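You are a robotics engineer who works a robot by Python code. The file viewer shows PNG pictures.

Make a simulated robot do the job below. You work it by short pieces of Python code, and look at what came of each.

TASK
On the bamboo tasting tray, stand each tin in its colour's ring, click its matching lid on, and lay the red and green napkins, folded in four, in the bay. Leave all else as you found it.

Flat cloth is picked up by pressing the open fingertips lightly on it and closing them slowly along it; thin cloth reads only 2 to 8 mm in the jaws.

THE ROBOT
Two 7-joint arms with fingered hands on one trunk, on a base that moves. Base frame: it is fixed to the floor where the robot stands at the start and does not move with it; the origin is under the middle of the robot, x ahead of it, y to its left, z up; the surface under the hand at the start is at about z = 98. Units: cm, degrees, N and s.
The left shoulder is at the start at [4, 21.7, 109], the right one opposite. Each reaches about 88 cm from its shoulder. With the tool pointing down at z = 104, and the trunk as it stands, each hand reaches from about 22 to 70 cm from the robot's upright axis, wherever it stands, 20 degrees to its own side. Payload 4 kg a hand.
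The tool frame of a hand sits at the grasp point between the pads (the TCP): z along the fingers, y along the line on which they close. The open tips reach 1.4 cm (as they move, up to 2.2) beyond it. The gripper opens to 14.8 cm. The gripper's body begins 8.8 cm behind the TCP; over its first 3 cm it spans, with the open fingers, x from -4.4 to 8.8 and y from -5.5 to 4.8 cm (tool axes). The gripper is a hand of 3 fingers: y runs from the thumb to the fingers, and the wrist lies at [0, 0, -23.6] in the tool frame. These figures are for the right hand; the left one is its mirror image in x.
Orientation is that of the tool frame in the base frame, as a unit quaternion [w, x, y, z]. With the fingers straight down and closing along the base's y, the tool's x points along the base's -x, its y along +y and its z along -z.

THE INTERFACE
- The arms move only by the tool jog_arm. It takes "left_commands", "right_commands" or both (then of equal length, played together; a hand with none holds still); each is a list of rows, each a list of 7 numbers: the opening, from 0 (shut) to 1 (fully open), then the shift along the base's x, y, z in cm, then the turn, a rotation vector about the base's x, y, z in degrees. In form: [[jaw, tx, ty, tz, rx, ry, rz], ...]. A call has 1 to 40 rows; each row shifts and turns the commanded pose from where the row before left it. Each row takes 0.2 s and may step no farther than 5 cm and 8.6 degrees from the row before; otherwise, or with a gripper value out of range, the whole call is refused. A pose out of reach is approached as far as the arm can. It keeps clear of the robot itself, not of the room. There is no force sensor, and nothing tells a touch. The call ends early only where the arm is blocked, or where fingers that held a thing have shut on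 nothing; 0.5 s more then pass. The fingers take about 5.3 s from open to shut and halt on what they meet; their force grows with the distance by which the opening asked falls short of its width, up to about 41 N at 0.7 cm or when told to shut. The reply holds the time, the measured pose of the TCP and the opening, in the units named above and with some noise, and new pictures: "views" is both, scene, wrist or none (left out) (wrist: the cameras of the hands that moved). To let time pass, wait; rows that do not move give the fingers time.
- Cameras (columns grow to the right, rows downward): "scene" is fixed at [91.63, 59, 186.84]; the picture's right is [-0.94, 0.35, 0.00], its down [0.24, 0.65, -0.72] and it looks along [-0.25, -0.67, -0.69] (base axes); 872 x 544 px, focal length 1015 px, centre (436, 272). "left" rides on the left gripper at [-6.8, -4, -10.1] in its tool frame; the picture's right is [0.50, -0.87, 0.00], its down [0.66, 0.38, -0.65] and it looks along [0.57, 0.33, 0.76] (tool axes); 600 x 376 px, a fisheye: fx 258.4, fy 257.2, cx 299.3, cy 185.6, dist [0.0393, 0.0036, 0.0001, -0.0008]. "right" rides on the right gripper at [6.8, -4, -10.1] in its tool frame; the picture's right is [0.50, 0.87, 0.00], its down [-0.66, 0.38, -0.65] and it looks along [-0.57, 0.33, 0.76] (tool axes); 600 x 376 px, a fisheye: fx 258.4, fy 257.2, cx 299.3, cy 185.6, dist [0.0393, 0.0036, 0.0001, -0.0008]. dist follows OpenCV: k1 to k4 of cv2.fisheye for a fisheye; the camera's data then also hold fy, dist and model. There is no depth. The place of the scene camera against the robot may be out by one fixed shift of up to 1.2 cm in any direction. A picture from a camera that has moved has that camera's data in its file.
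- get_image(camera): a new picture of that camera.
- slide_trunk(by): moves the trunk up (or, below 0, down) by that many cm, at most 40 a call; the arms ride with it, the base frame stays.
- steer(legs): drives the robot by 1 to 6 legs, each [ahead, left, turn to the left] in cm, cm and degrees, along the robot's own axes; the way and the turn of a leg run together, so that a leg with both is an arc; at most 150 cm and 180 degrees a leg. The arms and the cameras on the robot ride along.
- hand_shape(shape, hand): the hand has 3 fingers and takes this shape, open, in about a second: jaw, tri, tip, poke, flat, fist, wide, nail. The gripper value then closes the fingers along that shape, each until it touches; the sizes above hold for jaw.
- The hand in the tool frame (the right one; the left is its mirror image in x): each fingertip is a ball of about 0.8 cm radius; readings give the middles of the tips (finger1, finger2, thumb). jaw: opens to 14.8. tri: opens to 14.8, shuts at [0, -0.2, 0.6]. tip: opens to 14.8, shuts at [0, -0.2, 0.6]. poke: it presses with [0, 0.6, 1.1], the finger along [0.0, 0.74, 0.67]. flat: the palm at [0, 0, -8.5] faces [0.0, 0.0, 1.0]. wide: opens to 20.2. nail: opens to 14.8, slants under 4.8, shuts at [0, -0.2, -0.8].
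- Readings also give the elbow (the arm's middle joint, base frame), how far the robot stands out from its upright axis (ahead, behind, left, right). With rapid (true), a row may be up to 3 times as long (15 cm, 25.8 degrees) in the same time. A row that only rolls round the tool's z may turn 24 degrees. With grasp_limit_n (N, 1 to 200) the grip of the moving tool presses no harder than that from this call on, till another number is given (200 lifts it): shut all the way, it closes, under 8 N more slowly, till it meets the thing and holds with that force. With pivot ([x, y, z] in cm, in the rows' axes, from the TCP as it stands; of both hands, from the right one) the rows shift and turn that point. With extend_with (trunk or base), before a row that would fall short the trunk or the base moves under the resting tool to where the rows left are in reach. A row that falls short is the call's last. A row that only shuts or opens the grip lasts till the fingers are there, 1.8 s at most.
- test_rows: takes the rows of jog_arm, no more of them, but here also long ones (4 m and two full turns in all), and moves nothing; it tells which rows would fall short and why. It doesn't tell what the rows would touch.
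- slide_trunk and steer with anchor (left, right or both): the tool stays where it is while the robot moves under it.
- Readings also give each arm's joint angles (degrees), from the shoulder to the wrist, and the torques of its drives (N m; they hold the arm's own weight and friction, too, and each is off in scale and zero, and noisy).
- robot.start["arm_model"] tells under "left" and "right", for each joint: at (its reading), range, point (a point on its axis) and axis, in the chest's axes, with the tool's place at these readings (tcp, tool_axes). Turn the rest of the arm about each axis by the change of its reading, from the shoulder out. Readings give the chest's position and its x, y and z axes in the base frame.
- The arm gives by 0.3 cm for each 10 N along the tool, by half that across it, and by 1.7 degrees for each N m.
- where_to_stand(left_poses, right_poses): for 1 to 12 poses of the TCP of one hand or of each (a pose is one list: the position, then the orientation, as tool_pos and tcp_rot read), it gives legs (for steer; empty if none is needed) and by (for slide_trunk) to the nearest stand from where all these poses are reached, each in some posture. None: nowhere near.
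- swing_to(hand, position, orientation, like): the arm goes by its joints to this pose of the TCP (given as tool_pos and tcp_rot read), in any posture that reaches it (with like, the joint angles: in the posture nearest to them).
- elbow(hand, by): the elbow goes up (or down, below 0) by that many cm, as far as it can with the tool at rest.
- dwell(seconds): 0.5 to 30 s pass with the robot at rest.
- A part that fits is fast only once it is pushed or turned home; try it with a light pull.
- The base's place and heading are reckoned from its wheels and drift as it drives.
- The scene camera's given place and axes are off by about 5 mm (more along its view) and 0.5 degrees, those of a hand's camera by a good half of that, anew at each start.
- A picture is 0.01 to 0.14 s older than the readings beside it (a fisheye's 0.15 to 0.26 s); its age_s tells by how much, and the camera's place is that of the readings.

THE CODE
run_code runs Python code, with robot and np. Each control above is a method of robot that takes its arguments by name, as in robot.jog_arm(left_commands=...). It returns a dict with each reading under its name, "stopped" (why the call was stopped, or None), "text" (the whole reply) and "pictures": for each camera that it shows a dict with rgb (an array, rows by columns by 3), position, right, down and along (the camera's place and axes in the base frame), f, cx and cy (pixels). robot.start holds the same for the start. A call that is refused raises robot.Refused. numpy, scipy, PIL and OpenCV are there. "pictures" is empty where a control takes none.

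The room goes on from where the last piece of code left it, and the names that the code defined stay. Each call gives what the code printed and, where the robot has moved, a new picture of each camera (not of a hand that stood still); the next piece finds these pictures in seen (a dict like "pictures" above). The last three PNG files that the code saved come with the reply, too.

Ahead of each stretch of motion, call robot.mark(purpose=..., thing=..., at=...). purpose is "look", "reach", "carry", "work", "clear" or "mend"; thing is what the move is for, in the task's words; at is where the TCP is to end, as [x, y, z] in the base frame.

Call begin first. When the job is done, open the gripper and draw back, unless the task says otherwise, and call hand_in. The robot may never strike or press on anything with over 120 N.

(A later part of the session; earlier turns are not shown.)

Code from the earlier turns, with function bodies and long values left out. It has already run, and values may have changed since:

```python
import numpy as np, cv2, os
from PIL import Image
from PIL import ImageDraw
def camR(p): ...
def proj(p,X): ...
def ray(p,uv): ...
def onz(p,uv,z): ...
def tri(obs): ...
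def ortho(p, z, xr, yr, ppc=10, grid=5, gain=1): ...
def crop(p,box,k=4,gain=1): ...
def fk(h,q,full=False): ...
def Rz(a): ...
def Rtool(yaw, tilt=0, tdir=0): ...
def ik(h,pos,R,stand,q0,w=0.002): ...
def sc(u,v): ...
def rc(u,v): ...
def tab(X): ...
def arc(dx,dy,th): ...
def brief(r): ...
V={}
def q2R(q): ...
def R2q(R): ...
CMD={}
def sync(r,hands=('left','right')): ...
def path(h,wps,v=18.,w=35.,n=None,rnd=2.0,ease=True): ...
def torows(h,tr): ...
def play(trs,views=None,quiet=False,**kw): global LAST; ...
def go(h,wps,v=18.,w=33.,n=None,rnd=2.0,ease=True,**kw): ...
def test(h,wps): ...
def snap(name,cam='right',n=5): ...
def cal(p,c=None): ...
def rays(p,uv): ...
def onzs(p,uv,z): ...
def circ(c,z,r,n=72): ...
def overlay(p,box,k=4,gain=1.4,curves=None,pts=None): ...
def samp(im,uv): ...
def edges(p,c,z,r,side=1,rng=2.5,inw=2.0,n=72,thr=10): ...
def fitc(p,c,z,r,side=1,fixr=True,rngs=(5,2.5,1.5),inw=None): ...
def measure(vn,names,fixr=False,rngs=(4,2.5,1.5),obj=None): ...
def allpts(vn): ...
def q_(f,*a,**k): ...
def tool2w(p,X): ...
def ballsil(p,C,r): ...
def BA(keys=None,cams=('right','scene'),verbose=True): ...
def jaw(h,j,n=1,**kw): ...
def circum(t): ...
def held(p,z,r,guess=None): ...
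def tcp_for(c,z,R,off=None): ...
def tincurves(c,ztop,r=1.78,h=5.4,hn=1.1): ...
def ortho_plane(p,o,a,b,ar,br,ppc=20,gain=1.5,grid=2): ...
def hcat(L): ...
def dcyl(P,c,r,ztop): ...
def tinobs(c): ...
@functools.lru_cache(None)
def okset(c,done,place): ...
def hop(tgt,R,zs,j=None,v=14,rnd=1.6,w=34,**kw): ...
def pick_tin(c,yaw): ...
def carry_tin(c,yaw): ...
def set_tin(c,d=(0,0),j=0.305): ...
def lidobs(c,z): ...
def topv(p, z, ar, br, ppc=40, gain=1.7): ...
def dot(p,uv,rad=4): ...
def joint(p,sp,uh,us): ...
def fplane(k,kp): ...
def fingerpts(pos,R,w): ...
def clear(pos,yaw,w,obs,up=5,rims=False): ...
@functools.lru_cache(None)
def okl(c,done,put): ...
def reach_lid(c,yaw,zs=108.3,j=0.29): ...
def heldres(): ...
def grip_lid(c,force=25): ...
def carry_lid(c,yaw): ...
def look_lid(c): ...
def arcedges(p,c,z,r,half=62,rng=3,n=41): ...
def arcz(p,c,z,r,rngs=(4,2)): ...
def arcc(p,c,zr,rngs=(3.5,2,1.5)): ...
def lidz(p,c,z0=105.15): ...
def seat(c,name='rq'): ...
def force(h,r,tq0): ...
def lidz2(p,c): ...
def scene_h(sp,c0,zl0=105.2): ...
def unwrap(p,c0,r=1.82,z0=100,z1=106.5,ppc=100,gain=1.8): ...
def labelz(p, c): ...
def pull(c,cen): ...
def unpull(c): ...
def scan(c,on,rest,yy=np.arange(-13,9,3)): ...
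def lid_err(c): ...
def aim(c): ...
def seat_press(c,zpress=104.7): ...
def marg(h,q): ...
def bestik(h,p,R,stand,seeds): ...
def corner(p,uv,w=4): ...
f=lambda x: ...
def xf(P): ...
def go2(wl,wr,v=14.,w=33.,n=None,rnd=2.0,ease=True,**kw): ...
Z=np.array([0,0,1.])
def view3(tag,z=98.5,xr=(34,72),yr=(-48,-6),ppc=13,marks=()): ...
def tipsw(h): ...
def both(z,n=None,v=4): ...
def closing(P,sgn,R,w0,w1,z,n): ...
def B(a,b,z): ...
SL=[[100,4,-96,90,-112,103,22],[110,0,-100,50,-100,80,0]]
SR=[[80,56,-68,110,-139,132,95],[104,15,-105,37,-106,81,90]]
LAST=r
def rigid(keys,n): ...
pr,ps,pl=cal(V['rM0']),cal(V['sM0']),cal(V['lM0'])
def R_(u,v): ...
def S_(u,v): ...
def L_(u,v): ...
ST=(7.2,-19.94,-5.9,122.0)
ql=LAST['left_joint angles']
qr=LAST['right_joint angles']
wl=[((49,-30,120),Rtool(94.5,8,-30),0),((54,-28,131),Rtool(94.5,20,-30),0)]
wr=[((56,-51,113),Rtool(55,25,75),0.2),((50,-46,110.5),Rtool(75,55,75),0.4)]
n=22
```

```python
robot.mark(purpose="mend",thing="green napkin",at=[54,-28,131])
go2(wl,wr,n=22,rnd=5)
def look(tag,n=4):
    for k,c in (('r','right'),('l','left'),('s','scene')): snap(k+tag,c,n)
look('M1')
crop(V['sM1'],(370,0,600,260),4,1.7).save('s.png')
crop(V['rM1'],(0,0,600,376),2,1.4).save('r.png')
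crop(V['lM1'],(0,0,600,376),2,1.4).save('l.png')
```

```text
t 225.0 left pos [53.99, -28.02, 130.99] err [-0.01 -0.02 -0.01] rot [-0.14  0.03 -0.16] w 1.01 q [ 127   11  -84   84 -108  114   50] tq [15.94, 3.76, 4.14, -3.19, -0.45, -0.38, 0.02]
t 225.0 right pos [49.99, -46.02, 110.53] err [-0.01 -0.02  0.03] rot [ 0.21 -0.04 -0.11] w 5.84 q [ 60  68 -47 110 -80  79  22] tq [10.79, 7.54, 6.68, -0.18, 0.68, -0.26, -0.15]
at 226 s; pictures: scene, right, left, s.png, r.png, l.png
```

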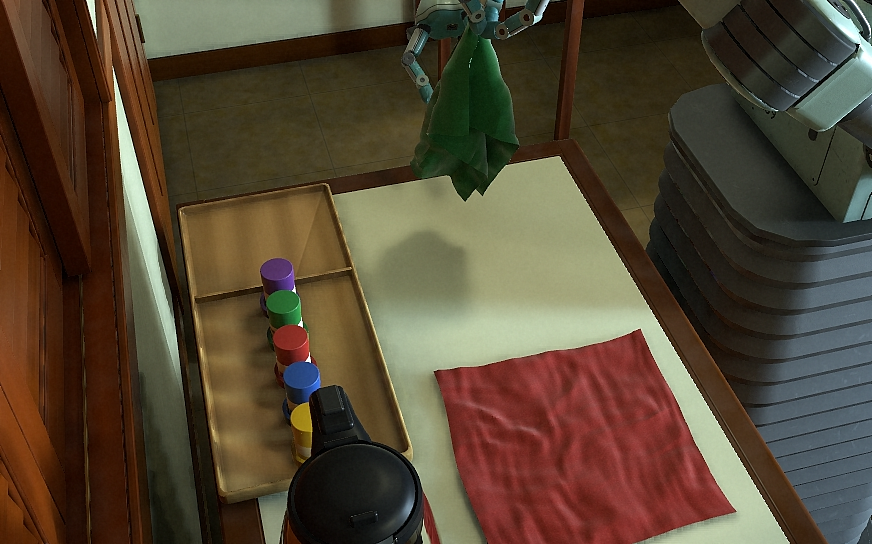

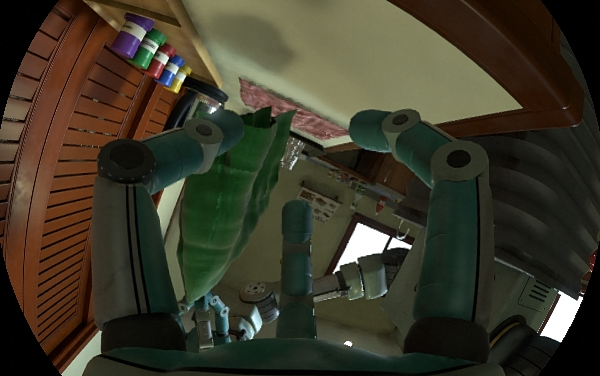

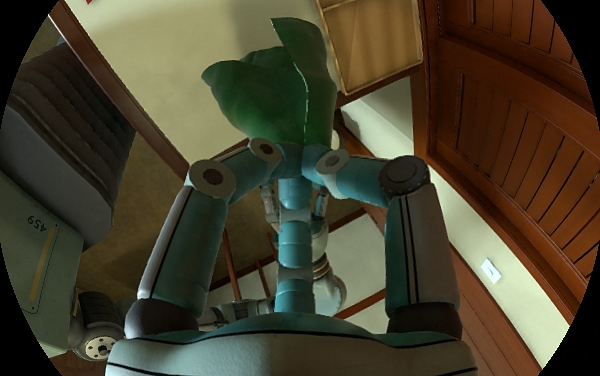

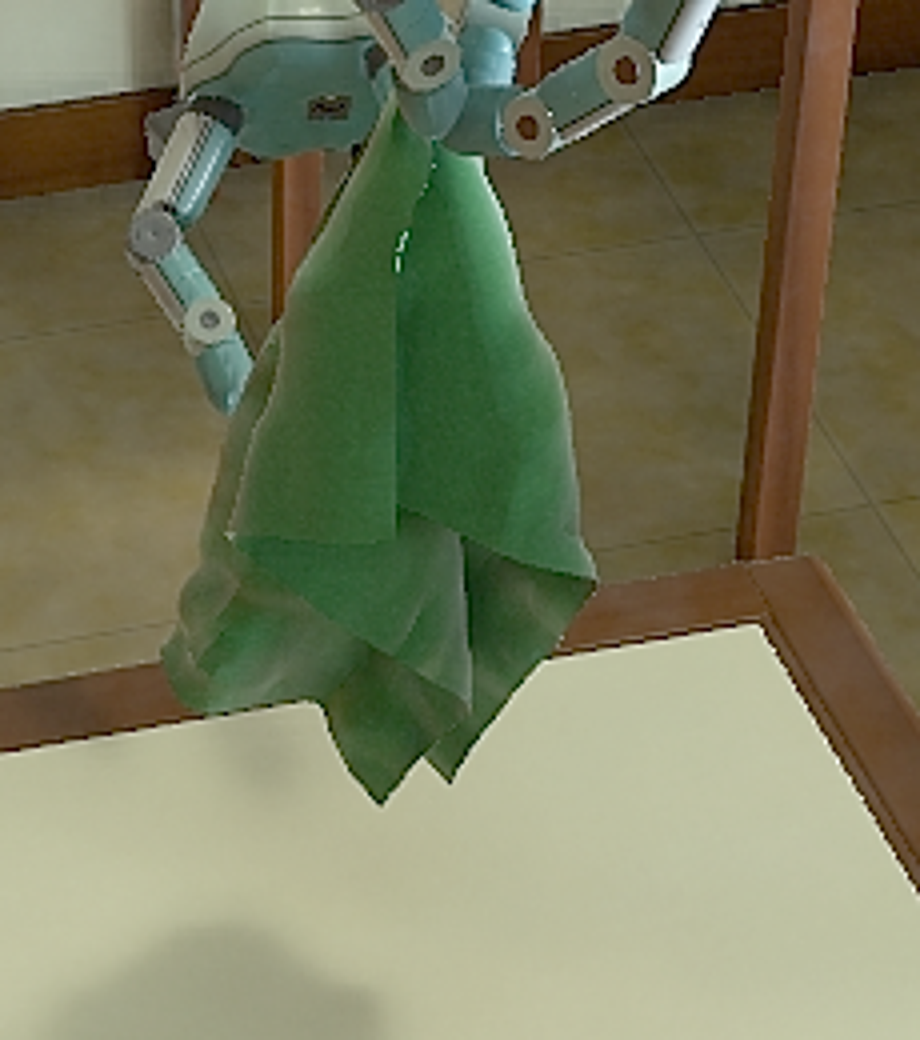

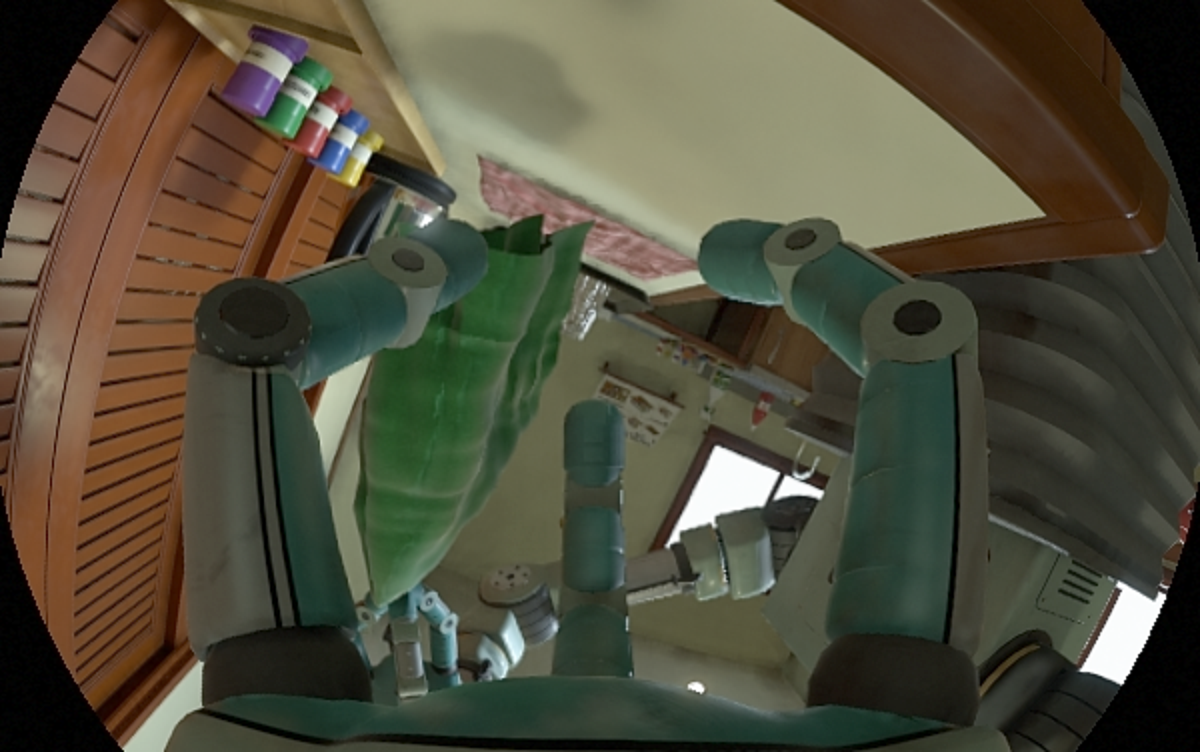

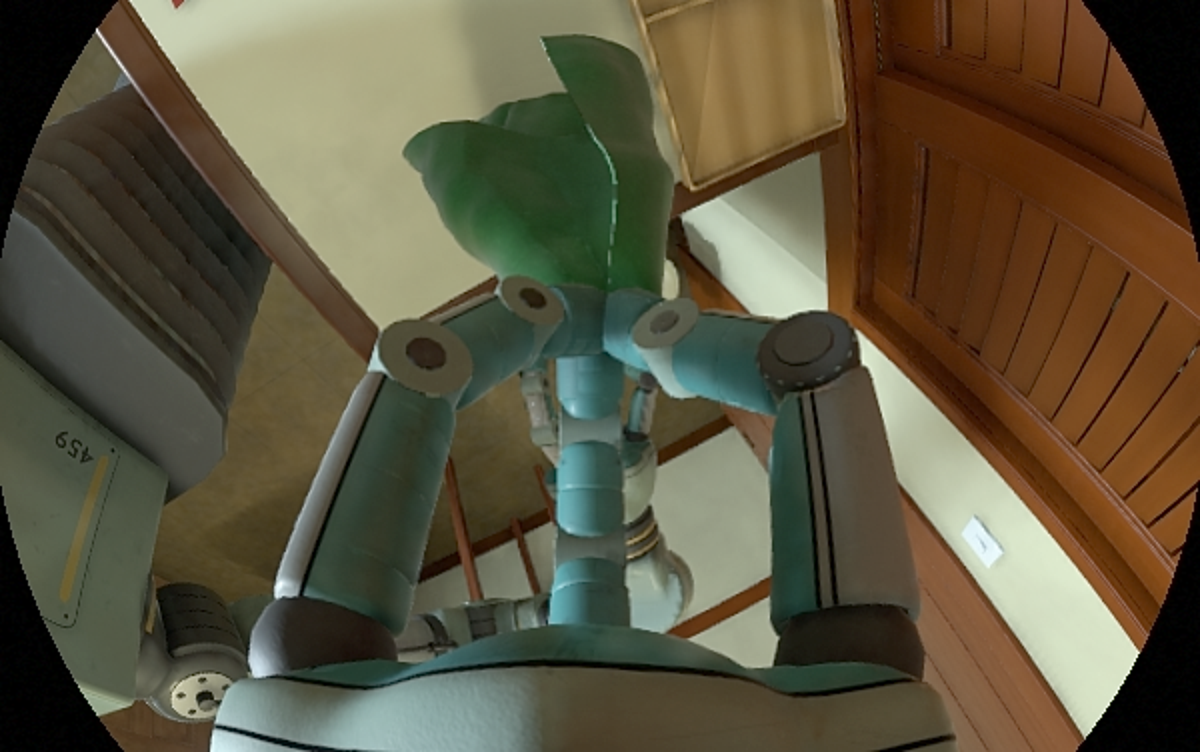

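```python
look('M1',8)
def vplane(p,c,az,w=(-10,10),zr=(98,132),ppc=25,gain=1.6,grid=2):
    # vertical plane through c, seen looking along azimuth az; right = az-90
    rt=np.array([np.sin(np.radians(az)),-np.cos(np.radians(az)),0])
    us=np.arange(w[0],w[1],1/ppc); zs=np.arange(zr[1],zr[0],-1/ppc); U,ZZ=np.meshgrid(us,zs)
    P=np.array([c[0],c[1],0])+U[...,None]*rt+ZZ[...,None]*Z
    uv=proj(p,P).astype(np.float32); o=cv2.remap(p['rgb'],uv[...,0],uv[...,1],cv2.INTER_CUBIC)
    I=Image.fromarray(np.clip(255*(o/255.)**(1/gain),0,255).astype(np.uint8));D=ImageDraw.Draw(I,'RGBA')
    for z in np.arange(np.ceil(zr[0]/grid)*grid,zr[1],grid): D.line([(0,(zr[1]-z)*ppc),(8,(zr[1]-z)*ppc)],fill=(255,255,255,200));D.text((10,(zr[1]-z)*ppc-5),'%g'%z,fill=(0,255,255))
    for u in np.arange(np.ceil(w[0]/grid)*grid,w[1],grid): D.line([((u-w[0])*ppc,0),((u-w[0])*ppc,8)],fill=(255,255,255,200));D.text(((u-w[0])*ppc+2,9),'%g'%u,fill=(0,255,255))
    return I
pr,ps,pl=cal(V['rM1']),cal(V['sM1']),cal(V['lM1'])
hcat([vplane(pr,(54,-30),90,ppc=30),vplane(ps,(54,-28),-113,ppc=30)]).save('o.png')
crop(V['rM1'],(200,90,320,190),9,1.9).save('r.png')
crop(V['sM1'],(400,100,530,210),9,2.0).save('s.png')
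print(pr['position'])
```

```text
[ 50.36 -58.79 110.9 ]
at 226 s; pictures: o.png, r.png, s.png
```

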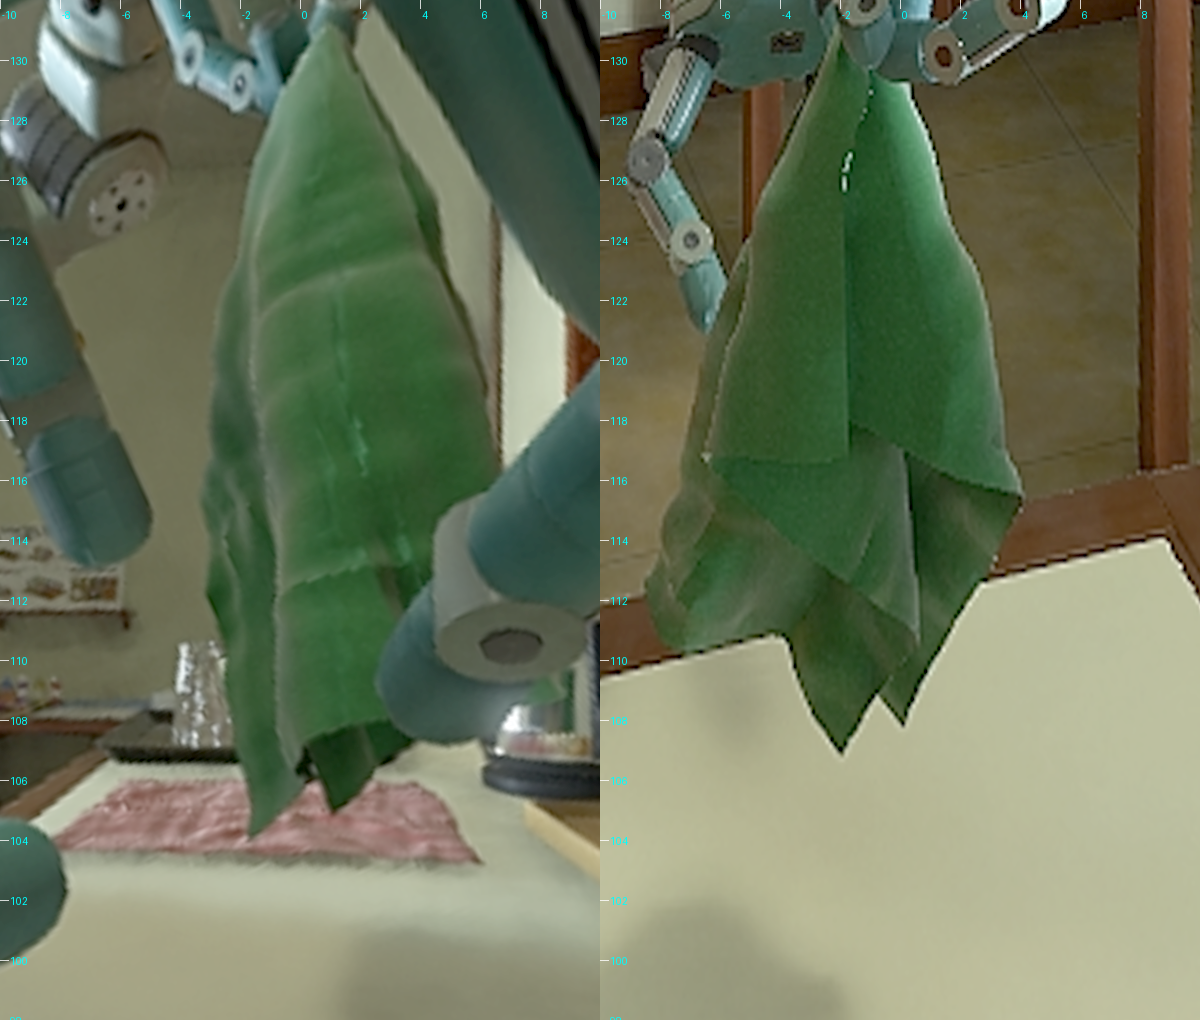

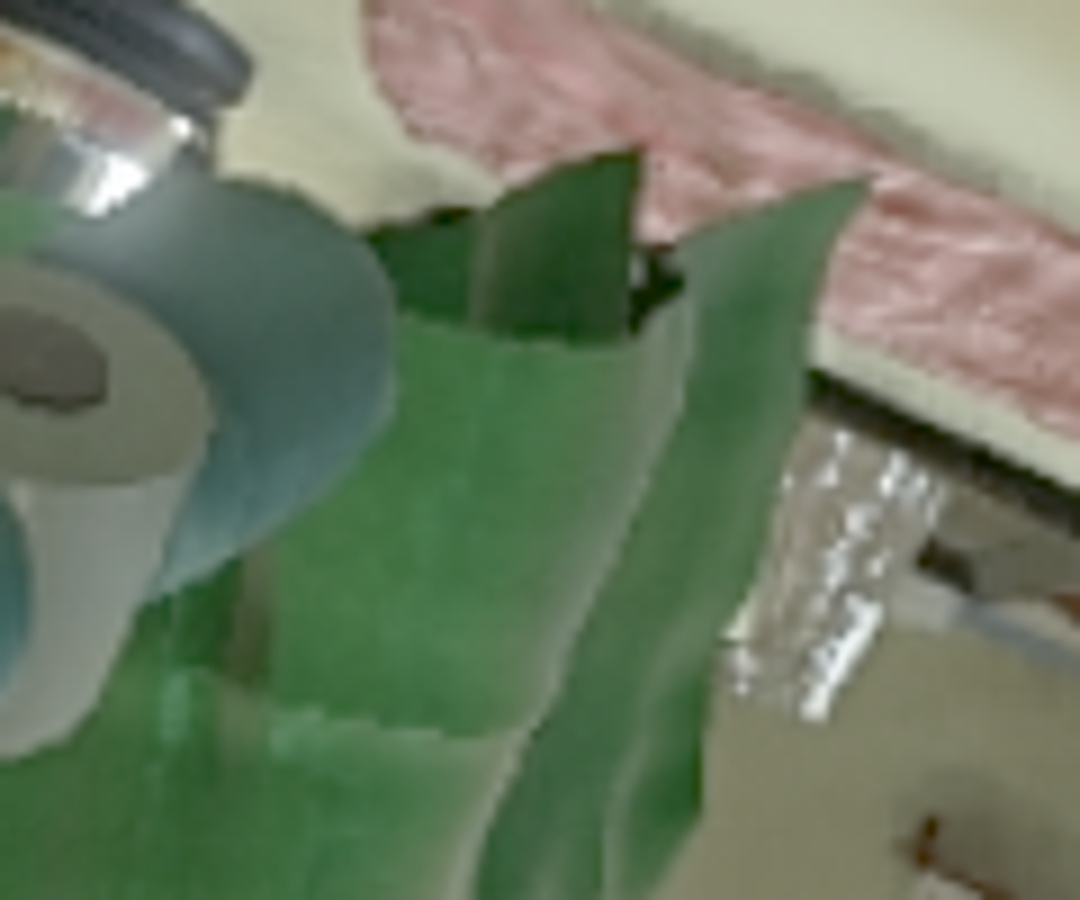

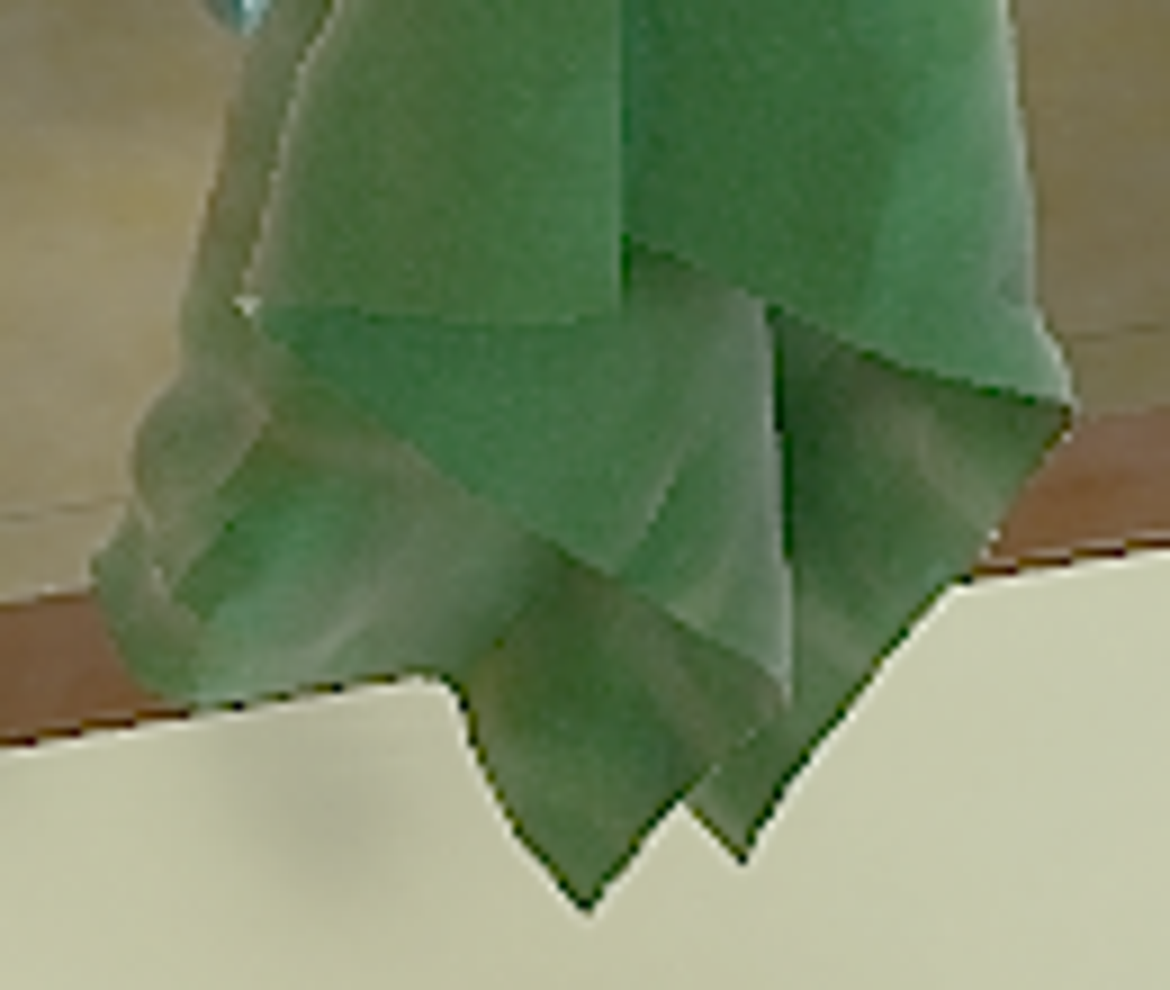

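```python
def R_(u,v): return np.array([200+u/9-0.5,90+v/9-0.5])
def S_(u,v): return np.array([400+u/9-0.5,100+v/9-0.5])
Cc=tri([(pr,R_(872,178)),(ps,S_(745,862))]);Dc=tri([(pr,R_(640,148)),(ps,S_(585,912))])
print(Cc,Dc)
print(tri([(pr,R_(872,178)),(ps,S_(585,912))]),tri([(pr,R_(640,148)),(ps,S_(745,862))]))
# side fold of C panel: scene (1073,408), left cam (403,152)/2
print('C fold',tri([(pl,np.array([403,152])/2-0.5),(ps,S_(1073,408))]))
print('A',tri([(pl,np.array([542,38])/2-0.5),(ps,S_(618,318))]))
# rays intersected with the sphere of known hang length
top=np.array([54,-28,130.2])
def onsph(p,uv,L):
    d=ray(p,uv);d=d/np.linalg.norm(d);o=p['position']-top;b=o@d;c=o@o-L*L;s=np.sqrt(max(b*b-c,0));return [(p['position']+d*t).round(1) for t in (-b-s,-b+s)]
print(np.linalg.norm(Cc[0]-top),np.linalg.norm(Dc[0]-top))
for uv in [(680,800),(450,680),(190,700),(95,570),(790,700),(1000,530)]:
    print(uv,[onz(ps,S_(*uv),z).round(1) for z in (104,106,108,110)])
for uv in [(680,240),(690,285),(635,335),(500,330),(400,310),(490,205),(365,235)]:
    d=ray(pr,R_(*uv));print(uv,[(pr['position']+d*(y-pr['position'][1])/d[1]).round(1) for y in (-35,-32,-29)])
```

```text
(array([ 52.19, -31.71, 104.44]), [np.float64(0.01654073362519646), np.float64(0.01654073362518189)]) (array([ 54.98, -30.8 , 105.07]), [np.float64(0.012119350546256619), np.float64(0.012119350546253098)])
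(array([ 53.28, -32.04, 104.14]), [np.float64(1.18063714814751), np.float64(1.1806371481475073)]) (array([ 53.88, -30.62, 105.35]), [np.float64(1.1369089398038812), np.float64(1.1369089398038723)])
C fold (array([ 50.91, -25.09, 116.57]), [np.float64(0.00483953327482318), np.float64(0.004839533274839614)])
A (array([ 57.96, -23.12, 121.14]), [np.float64(0.018664921171289667), np.float64(0.01866492117128043)])
26.090298745773158 25.30799466815284
(680, 800) [array([ 52.3, -33.8, 104. ]), array([ 53.3, -31.5, 106. ]), array([ 54.3, -29.3, 108. ]), array([ 55.3, -27. , 110. ])]
(450, 680) [array([ 54.4, -37.4, 104. ]), array([ 55.3, -35.1, 106. ]), array([ 56.2, -32.8, 108. ]), array([ 57.2, -30.4, 110. ])]
(190, 700) [array([ 58. , -38.3, 104. ]), array([ 58.9, -36. , 106. ]), array([ 59.7, -33.6, 108. ]), array([ 60.5, -31.3, 110. ])]
(95, 570) [array([ 58.3, -41.7, 104. ]), array([ 59.1, -39.2, 106. ]), array([ 59.9, -36.8, 108. ]), array([ 60.8, -34.3, 110. ])]
(790, 700) [array([ 50. , -35.3, 104. ]), array([ 51., -33., 106.]), array([ 52.1, -30.7, 108. ]), array([ 53.1, -28.5, 110. ])]
(1000, 530) [array([ 45.6, -37.9, 104. ]), array([ 46.7, -35.5, 106. ]), array([ 47.9, -33.2, 108. ]), array([ 49. , -30.8, 110. ])]
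(680, 240) [array([ 53.5, -35. , 106.7]), array([ 53.9, -32. , 106.1]), array([ 54.3, -29. , 105.6])]
(690, 285) [array([ 53.2, -35. , 107.1]), array([ 53.5, -32. , 106.6]), array([ 53.9, -29. , 106.1])]
(635, 335) [array([ 53.5, -35. , 107.8]), array([ 53.9, -32. , 107.4]), array([ 54.2, -29. , 107. ])]
(500, 330) [array([ 54.8, -35. , 108.3]), array([ 55.3, -32. , 108. ]), array([ 55.9, -29. , 107.6])]
(400, 310) [array([ 55.8, -35. , 108.5]), array([ 56.5, -32. , 108.2]), array([ 57.2, -29. , 107.9])]
(490, 205) [array([ 55.4, -35. , 107.1]), array([ 56.1, -32. , 106.7]), array([ 56.7, -29. , 106.2])]
(365, 235) [array([ 56.5, -35. , 107.9]), array([ 57.3, -32. , 107.6]), array([ 58. , -29. , 107.2])]
at 226 s; pictures: none, as the robot has not moved
```

```python
print([onz(ps,np.array(uv,float),0).round(0) for uv in [(445,99),(563,140),(420,48),(497,39)]])
def zt(R): return R[:,2]
Rg=Rtool(103,68,103); tgt=np.array([52.6,-31.4,106.0])
pre=tgt-4.5*np.array([np.cos(np.radians(103)),np.sin(np.radians(103)),0])-0.6*zt(Rg)
q,e=ik('right',tgt,Rg,ST,np.array(LAST['right_joint angles']));print(q.round(),e,(Rz(-5.9)@fk('right',q,True)[2].T).T.round()+[7.7,-20,122])
print(LAST['right_elbow'] if 'right_elbow' in LAST else [k for k in LAST])
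print(robot.test_rows(right_commands=torows('right',path('right',[(pre,Rg,3.0/14.8),(tgt,Rg,0.2)],v=10)))['text'])
I=Image.fromarray(V['lM0']['rgb']);I2=Image.fromarray(V['lM1']['rgb'])
```

```text
[array([  -7., -196.,    0.]), array([ -32., -162.,    0.]), array([ -10., -227.,    0.]), array([ -37., -223.,    0.])]
[ 61.  40. -55.  90. -77.  91.  -5.] 0.0012617160352812599 [[  9.7 -35.  122. ]
 [  8.7 -42.  122. ]
 [ 15.7 -49.  118. ]
 [ 33.7 -66.  109. ]
 [ 42.7 -63.  110. ]
 [ 57.7 -53.  115. ]
 [ 56.7 -48.  113. ]]
[20.3, -75.9, 116.1]
every row is in reach
right fingertips at the last pose, as now bent (base frame): [[51.0, -32.4, 102.8], [50.4, -30.1, 108.8], [56.0, -30.1, 105.8]]
at 226 s; pictures: scene
```

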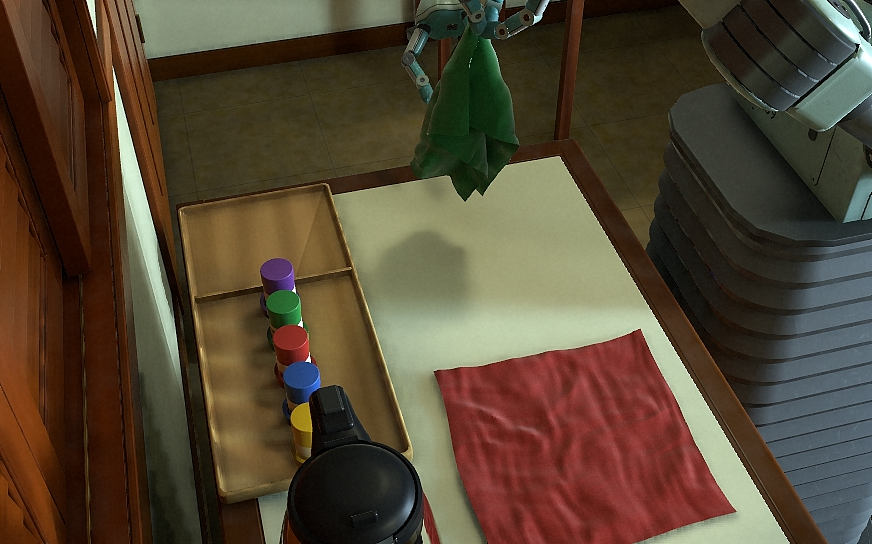

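```python
tcp=np.array([52.5,-31.3,105.9])-0.6*zt(Rg)
robot.mark(purpose="mend",thing="green napkin",at=tcp.tolist())
go('right',[(tcp+[0.1,-6,0.0],Rg,3.2/14.8),(tcp,Rg,2.8/14.8)],v=9,rnd=3)
look('M2',5)
pr,ps=cal(V['rM2']),cal(V['sM2'])
crop(V['rM2'],(200,80,400,260),5,1.9).save('r.png')
crop(V['sM2'],(400,90,540,220),8,2.0).save('s.png')
print(tipsw('right'))
```

```text
t 228.7 right pos [52.55, -31.88, 106.17] err [-0.08 -0.04  0.05] rot [ 0.17  0.18 -0.17] w 2.87 q [ 61  41 -55  91 -76  91  -5] tq [15.97, 4.27, 6.41, 1.8, 0.92, 0.04, -0.09]
[[ 51.58 -32.42 104.27]
 [ 51.23 -30.86 107.67]
 [ 54.51 -30.88 105.92]]
at 229 s; pictures: scene, right, r.png, s.png
```

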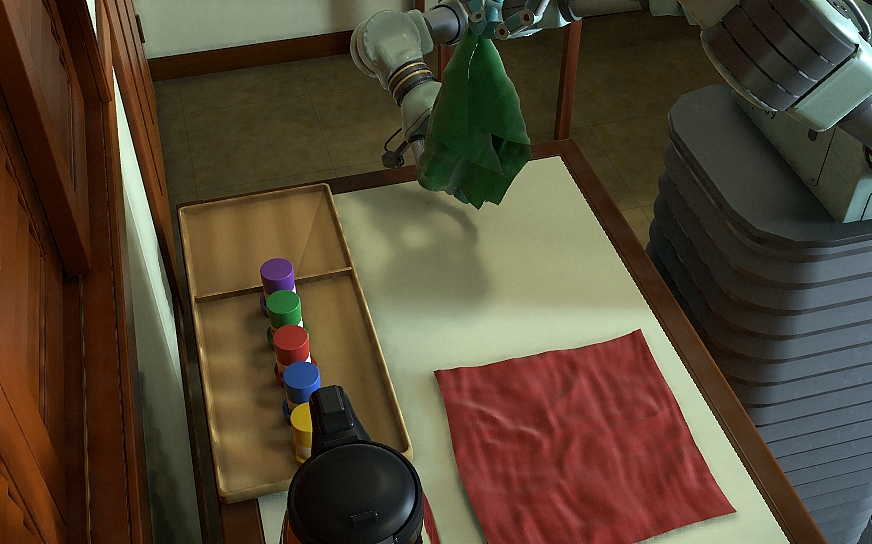

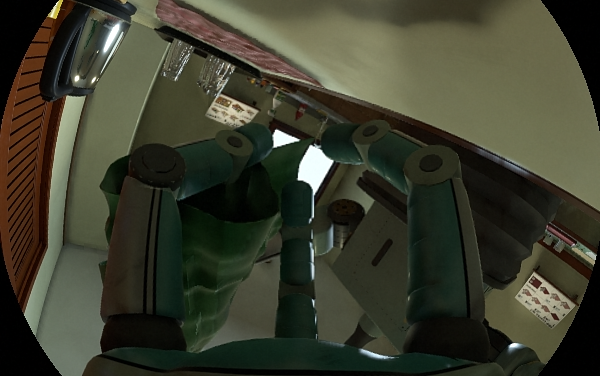

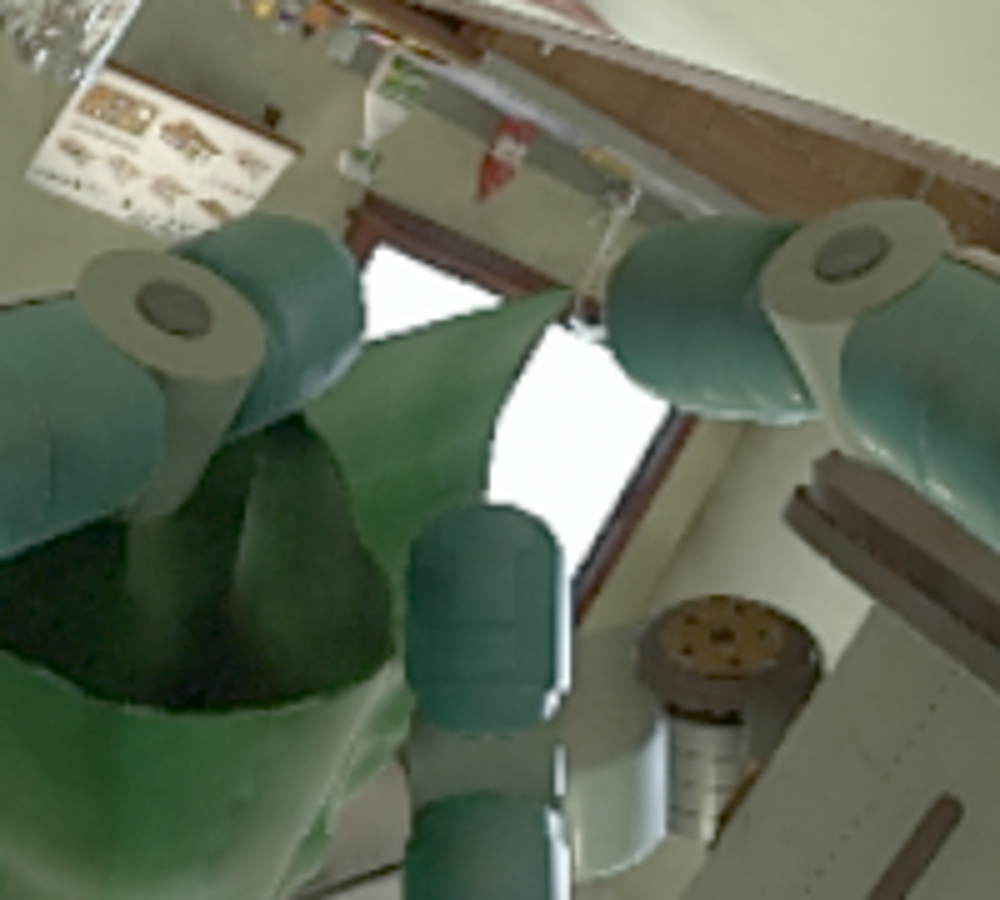

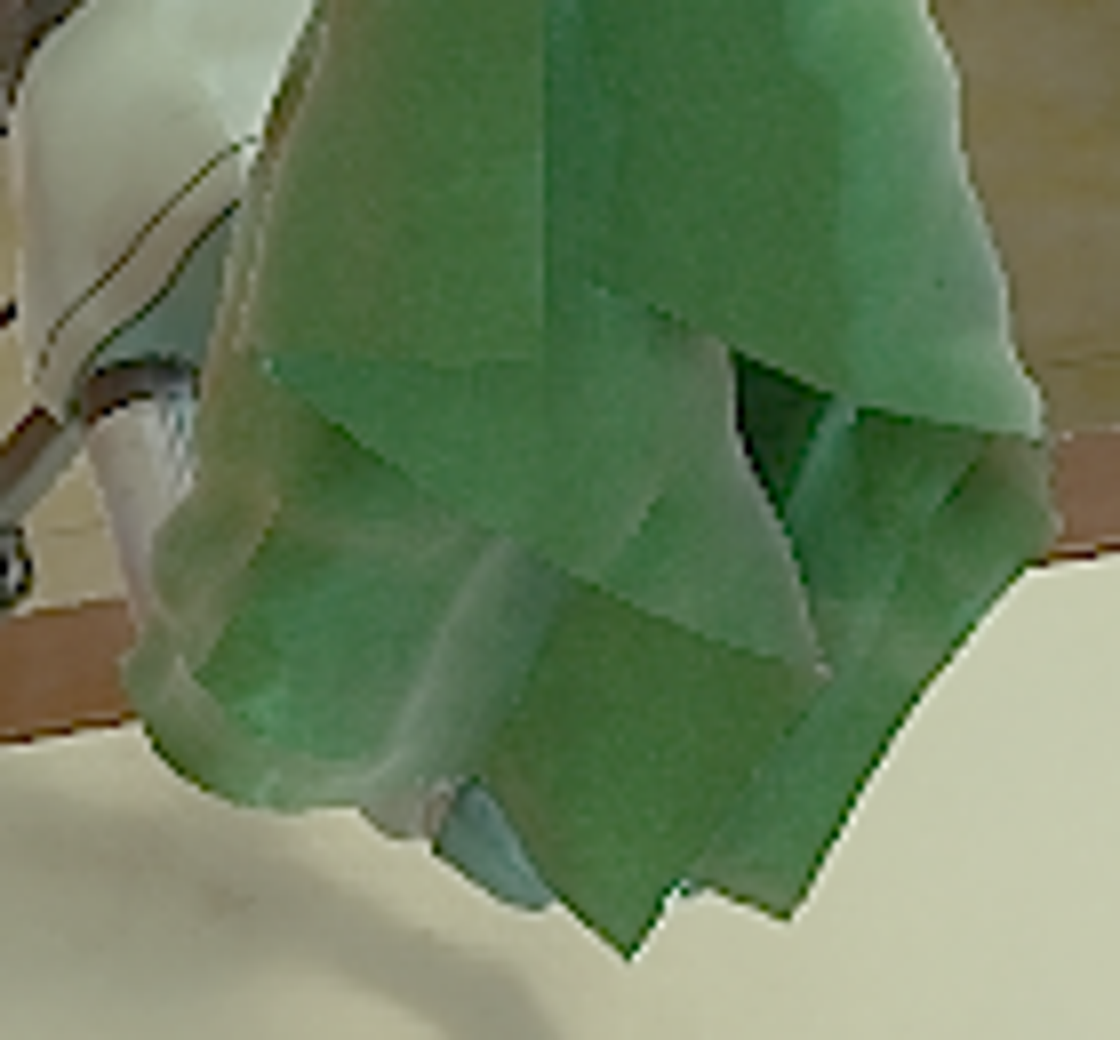

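```python
def R_(u,v): return np.array([200+u/5-0.5,80+v/5-0.5])
def S_(u,v): return np.array([400+u/8-0.5,90+v/8-0.5])
Cc=tri([(pr,R_(572,288)),(ps,S_(790,918))]);print(Cc)
print('D?',tri([(pr,R_(572,288)),(ps,S_(628,962))]))
tp=np.array(LAST['right_tool_pos']);tR=q2R(LAST['right_tcp_rot'])
print('tool frame',tR.T@(Cc[0]-tp))
for uv in [(310,405),(350,490),(390,600),(380,680),(200,710),(0,650),(490,480)]:
    print(uv,[onz(pr,R_(*uv),z).round(1) for z in (106,107,108,109)])
print([onz(ps,S_(628,962),z).round(1) for z in (104.5,105.3,106)])
crop(V['rM2'],(80,100,330,360),4,2.2).save('r.png')
```

```text
(array([ 51.03, -29.34, 104.54]), [np.float64(0.056780421892530915), np.float64(0.056780421892505956)])
D? (array([ 52.67, -30.97, 103.84]), [np.float64(0.8945744982705862), np.float64(0.8945744982705869)])
tool frame [0.47 0.92 3.22]
(310, 405) [array([ 55.1, -33.8, 106. ]), array([ 53.5, -29.8, 107. ]), array([ 51.8, -25.8, 108. ]), array([ 50.2, -21.7, 109. ])]
(350, 490) [array([ 55.3, -35.6, 106. ]), array([ 53.8, -32.3, 107. ]), array([ 52.2, -29. , 108. ]), array([ 50.6, -25.8, 109. ])]
(390, 600) [array([ 55.6, -37.2, 106. ]), array([ 54.2, -34.7, 107. ]), array([ 52.7, -32.1, 108. ]), array([ 51.3, -29.6, 109. ])]
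(380, 680) [array([ 56. , -38.2, 106. ]), array([ 54.7, -36.1, 107. ]), array([ 53.5, -34. , 108. ]), array([ 52.2, -31.9, 109. ])]
(200, 710) [array([ 57. , -38.8, 106. ]), array([ 56.2, -37. , 107. ]), array([ 55.4, -35.3, 108. ]), array([ 54.7, -33.5, 109. ])]
(0, 650) [array([ 57.8, -38.8, 106. ]), array([ 57.4, -37. , 107. ]), array([ 56.9, -35.2, 108. ]), array([ 56.5, -33.4, 109. ])]
(490, 480) [array([ 53.5, -34. , 106. ]), array([ 51.1, -30. , 107. ]), array([ 48.7, -26. , 108. ]), array([ 46.3, -22.1, 109. ])]
[array([ 53.8, -29.2, 104.5]), array([ 54.2, -28.4, 105.3]), array([ 54.5, -27.6, 106. ])]
at 229 s; pictures: r.png
```

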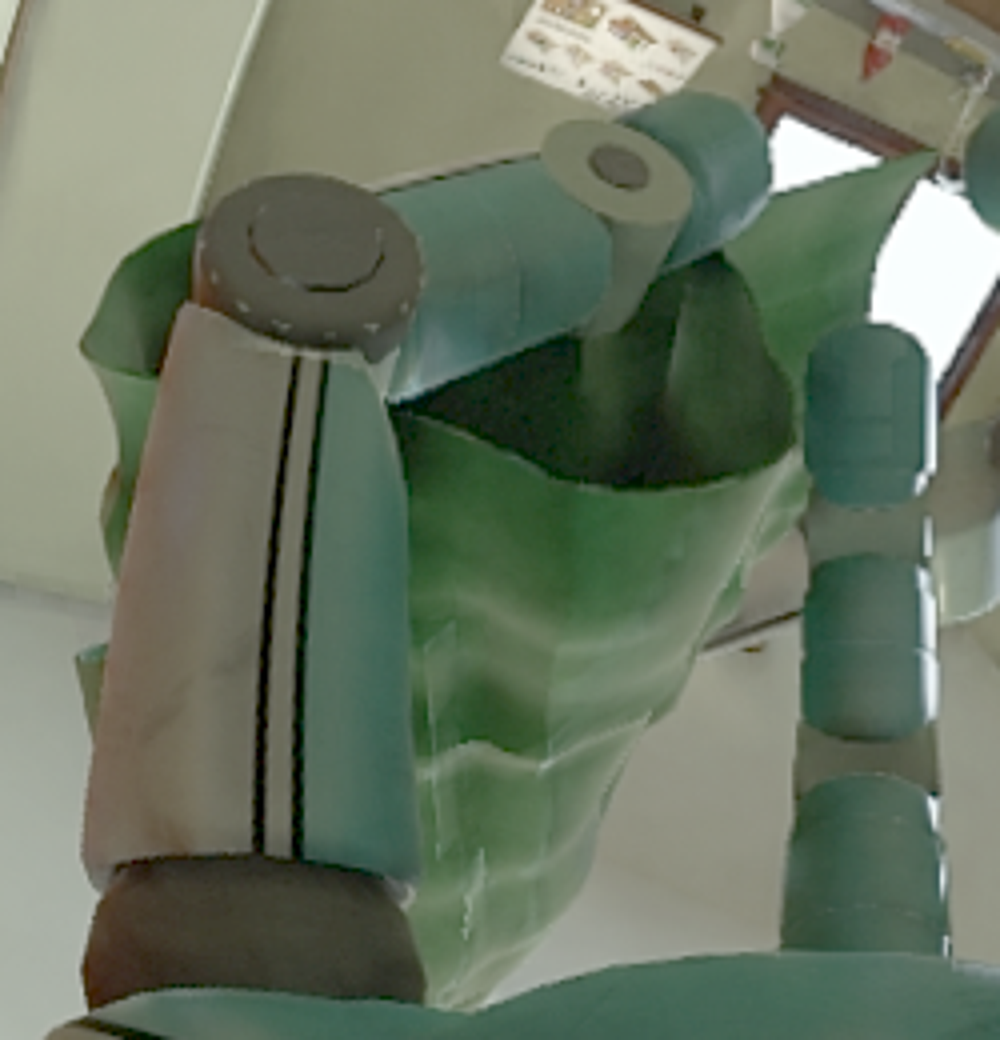

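```python
Rg=Rtool(105,92,105)
wl=[((54,-28,140),Rtool(94.5,20,-30),0)]
wr=[((52.6,-32.2,109.8),Rg,2.4/14.8)]
tl=path('left',wl,n=9); tl+= [tl[-1]]*2
tr_=[tuple(CMD['right'])]*2+path('right',wr,n=9)
print(robot.test_rows(left_commands=torows('left',tl),right_commands=torows('right',tr_))['text'])
print(bestik('left',np.array((54,-28,140.)),Rtool(94.5,20,-30),ST,[LAST['left_joint angles']]))
q,e=ik('right',np.array((52.6,-32.2,109.8)),Rg,ST,np.array(LAST['right_joint angles']));print(q.round(),e,(Rz(-5.9)@fk('right',q,True)[2].T).T.round()+[7.7,-20,122])
```

```text
every row is in reach
left fingertips at the last pose, as now bent (base frame): [[54.1, -27.7, 139.6], [53.8, -28.5, 139.6], [54.9, -27.9, 140.0]]
right fingertips at the last pose, as now bent (base frame): [[51.3, -31.8, 108.0], [51.4, -32.0, 111.8], [54.5, -31.0, 109.8]]
[ 137    5  -88   63 -105  123   32] e0.0 m28 elz149
[ 52.  36. -46.  81. -62.  97. -18.] 0.0004551551168671916 [[  9.7 -35.  122. ]
 [  8.7 -42.  122. ]
 [ 15.7 -49.  117. ]
 [ 32.7 -64.  105. ]
 [ 41.7 -63.  105. ]
 [ 58.7 -55.  109. ]
 [ 57.7 -50.  109. ]]
at 229 s; pictures: scene
```

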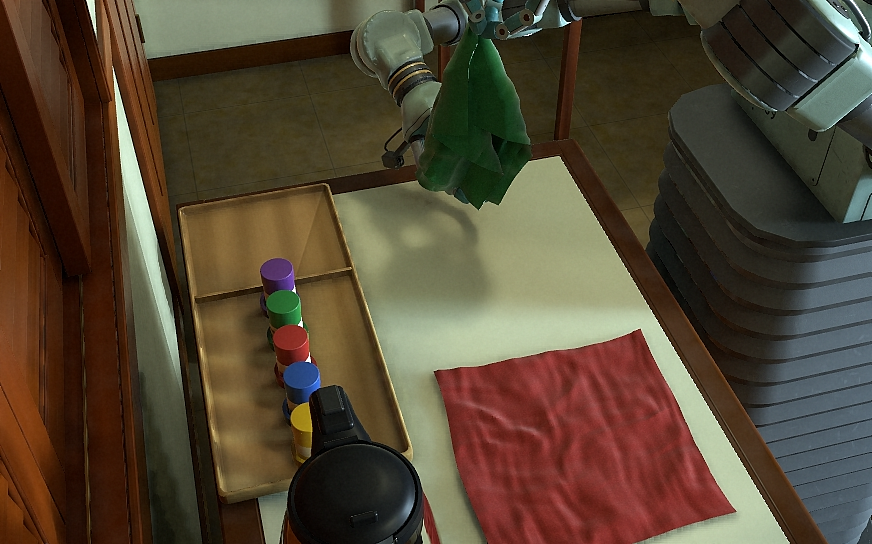

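```python
robot.mark(purpose="mend",thing="green napkin",at=[52.6,-32.2,109.8])
play({'left':tl,'right':tr_})
look('M3',5)
pr,ps=cal(V['rM3']),cal(V['sM3'])
crop(V['rM3'],(100,100,400,376),4,2.0).save('r.png')
crop(V['sM3'],(400,20,560,220),6,2.0).save('s.png')
print(tipsw('right'))
```

```text
t 231.7 left pos [53.97, -28.04, 139.95] err [-0.03 -0.04 -0.05] rot [-0.23  0.11 -0.18] w 1.01 q [ 137    5  -88   64 -104  123   33] tq [14.58, 4.94, 3.08, -3.88, -0.32, -0.3, -0.01]
t 231.7 right pos [52.6, -32.23, 109.78] err [ 0.   -0.03 -0.02] rot [ 0.29  0.13 -0.18] w 2.45 q [ 52  37 -47  82 -61  95 -17] tq [15.0, 4.26, 5.51, 2.67, 1.01, 0.17, -0.11]
[[ 51.46 -31.86 108.06]
 [ 51.48 -31.96 111.59]
 [ 54.36 -31.22 109.84]]
at 232 s; pictures: scene, right, left, r.png, s.png
```

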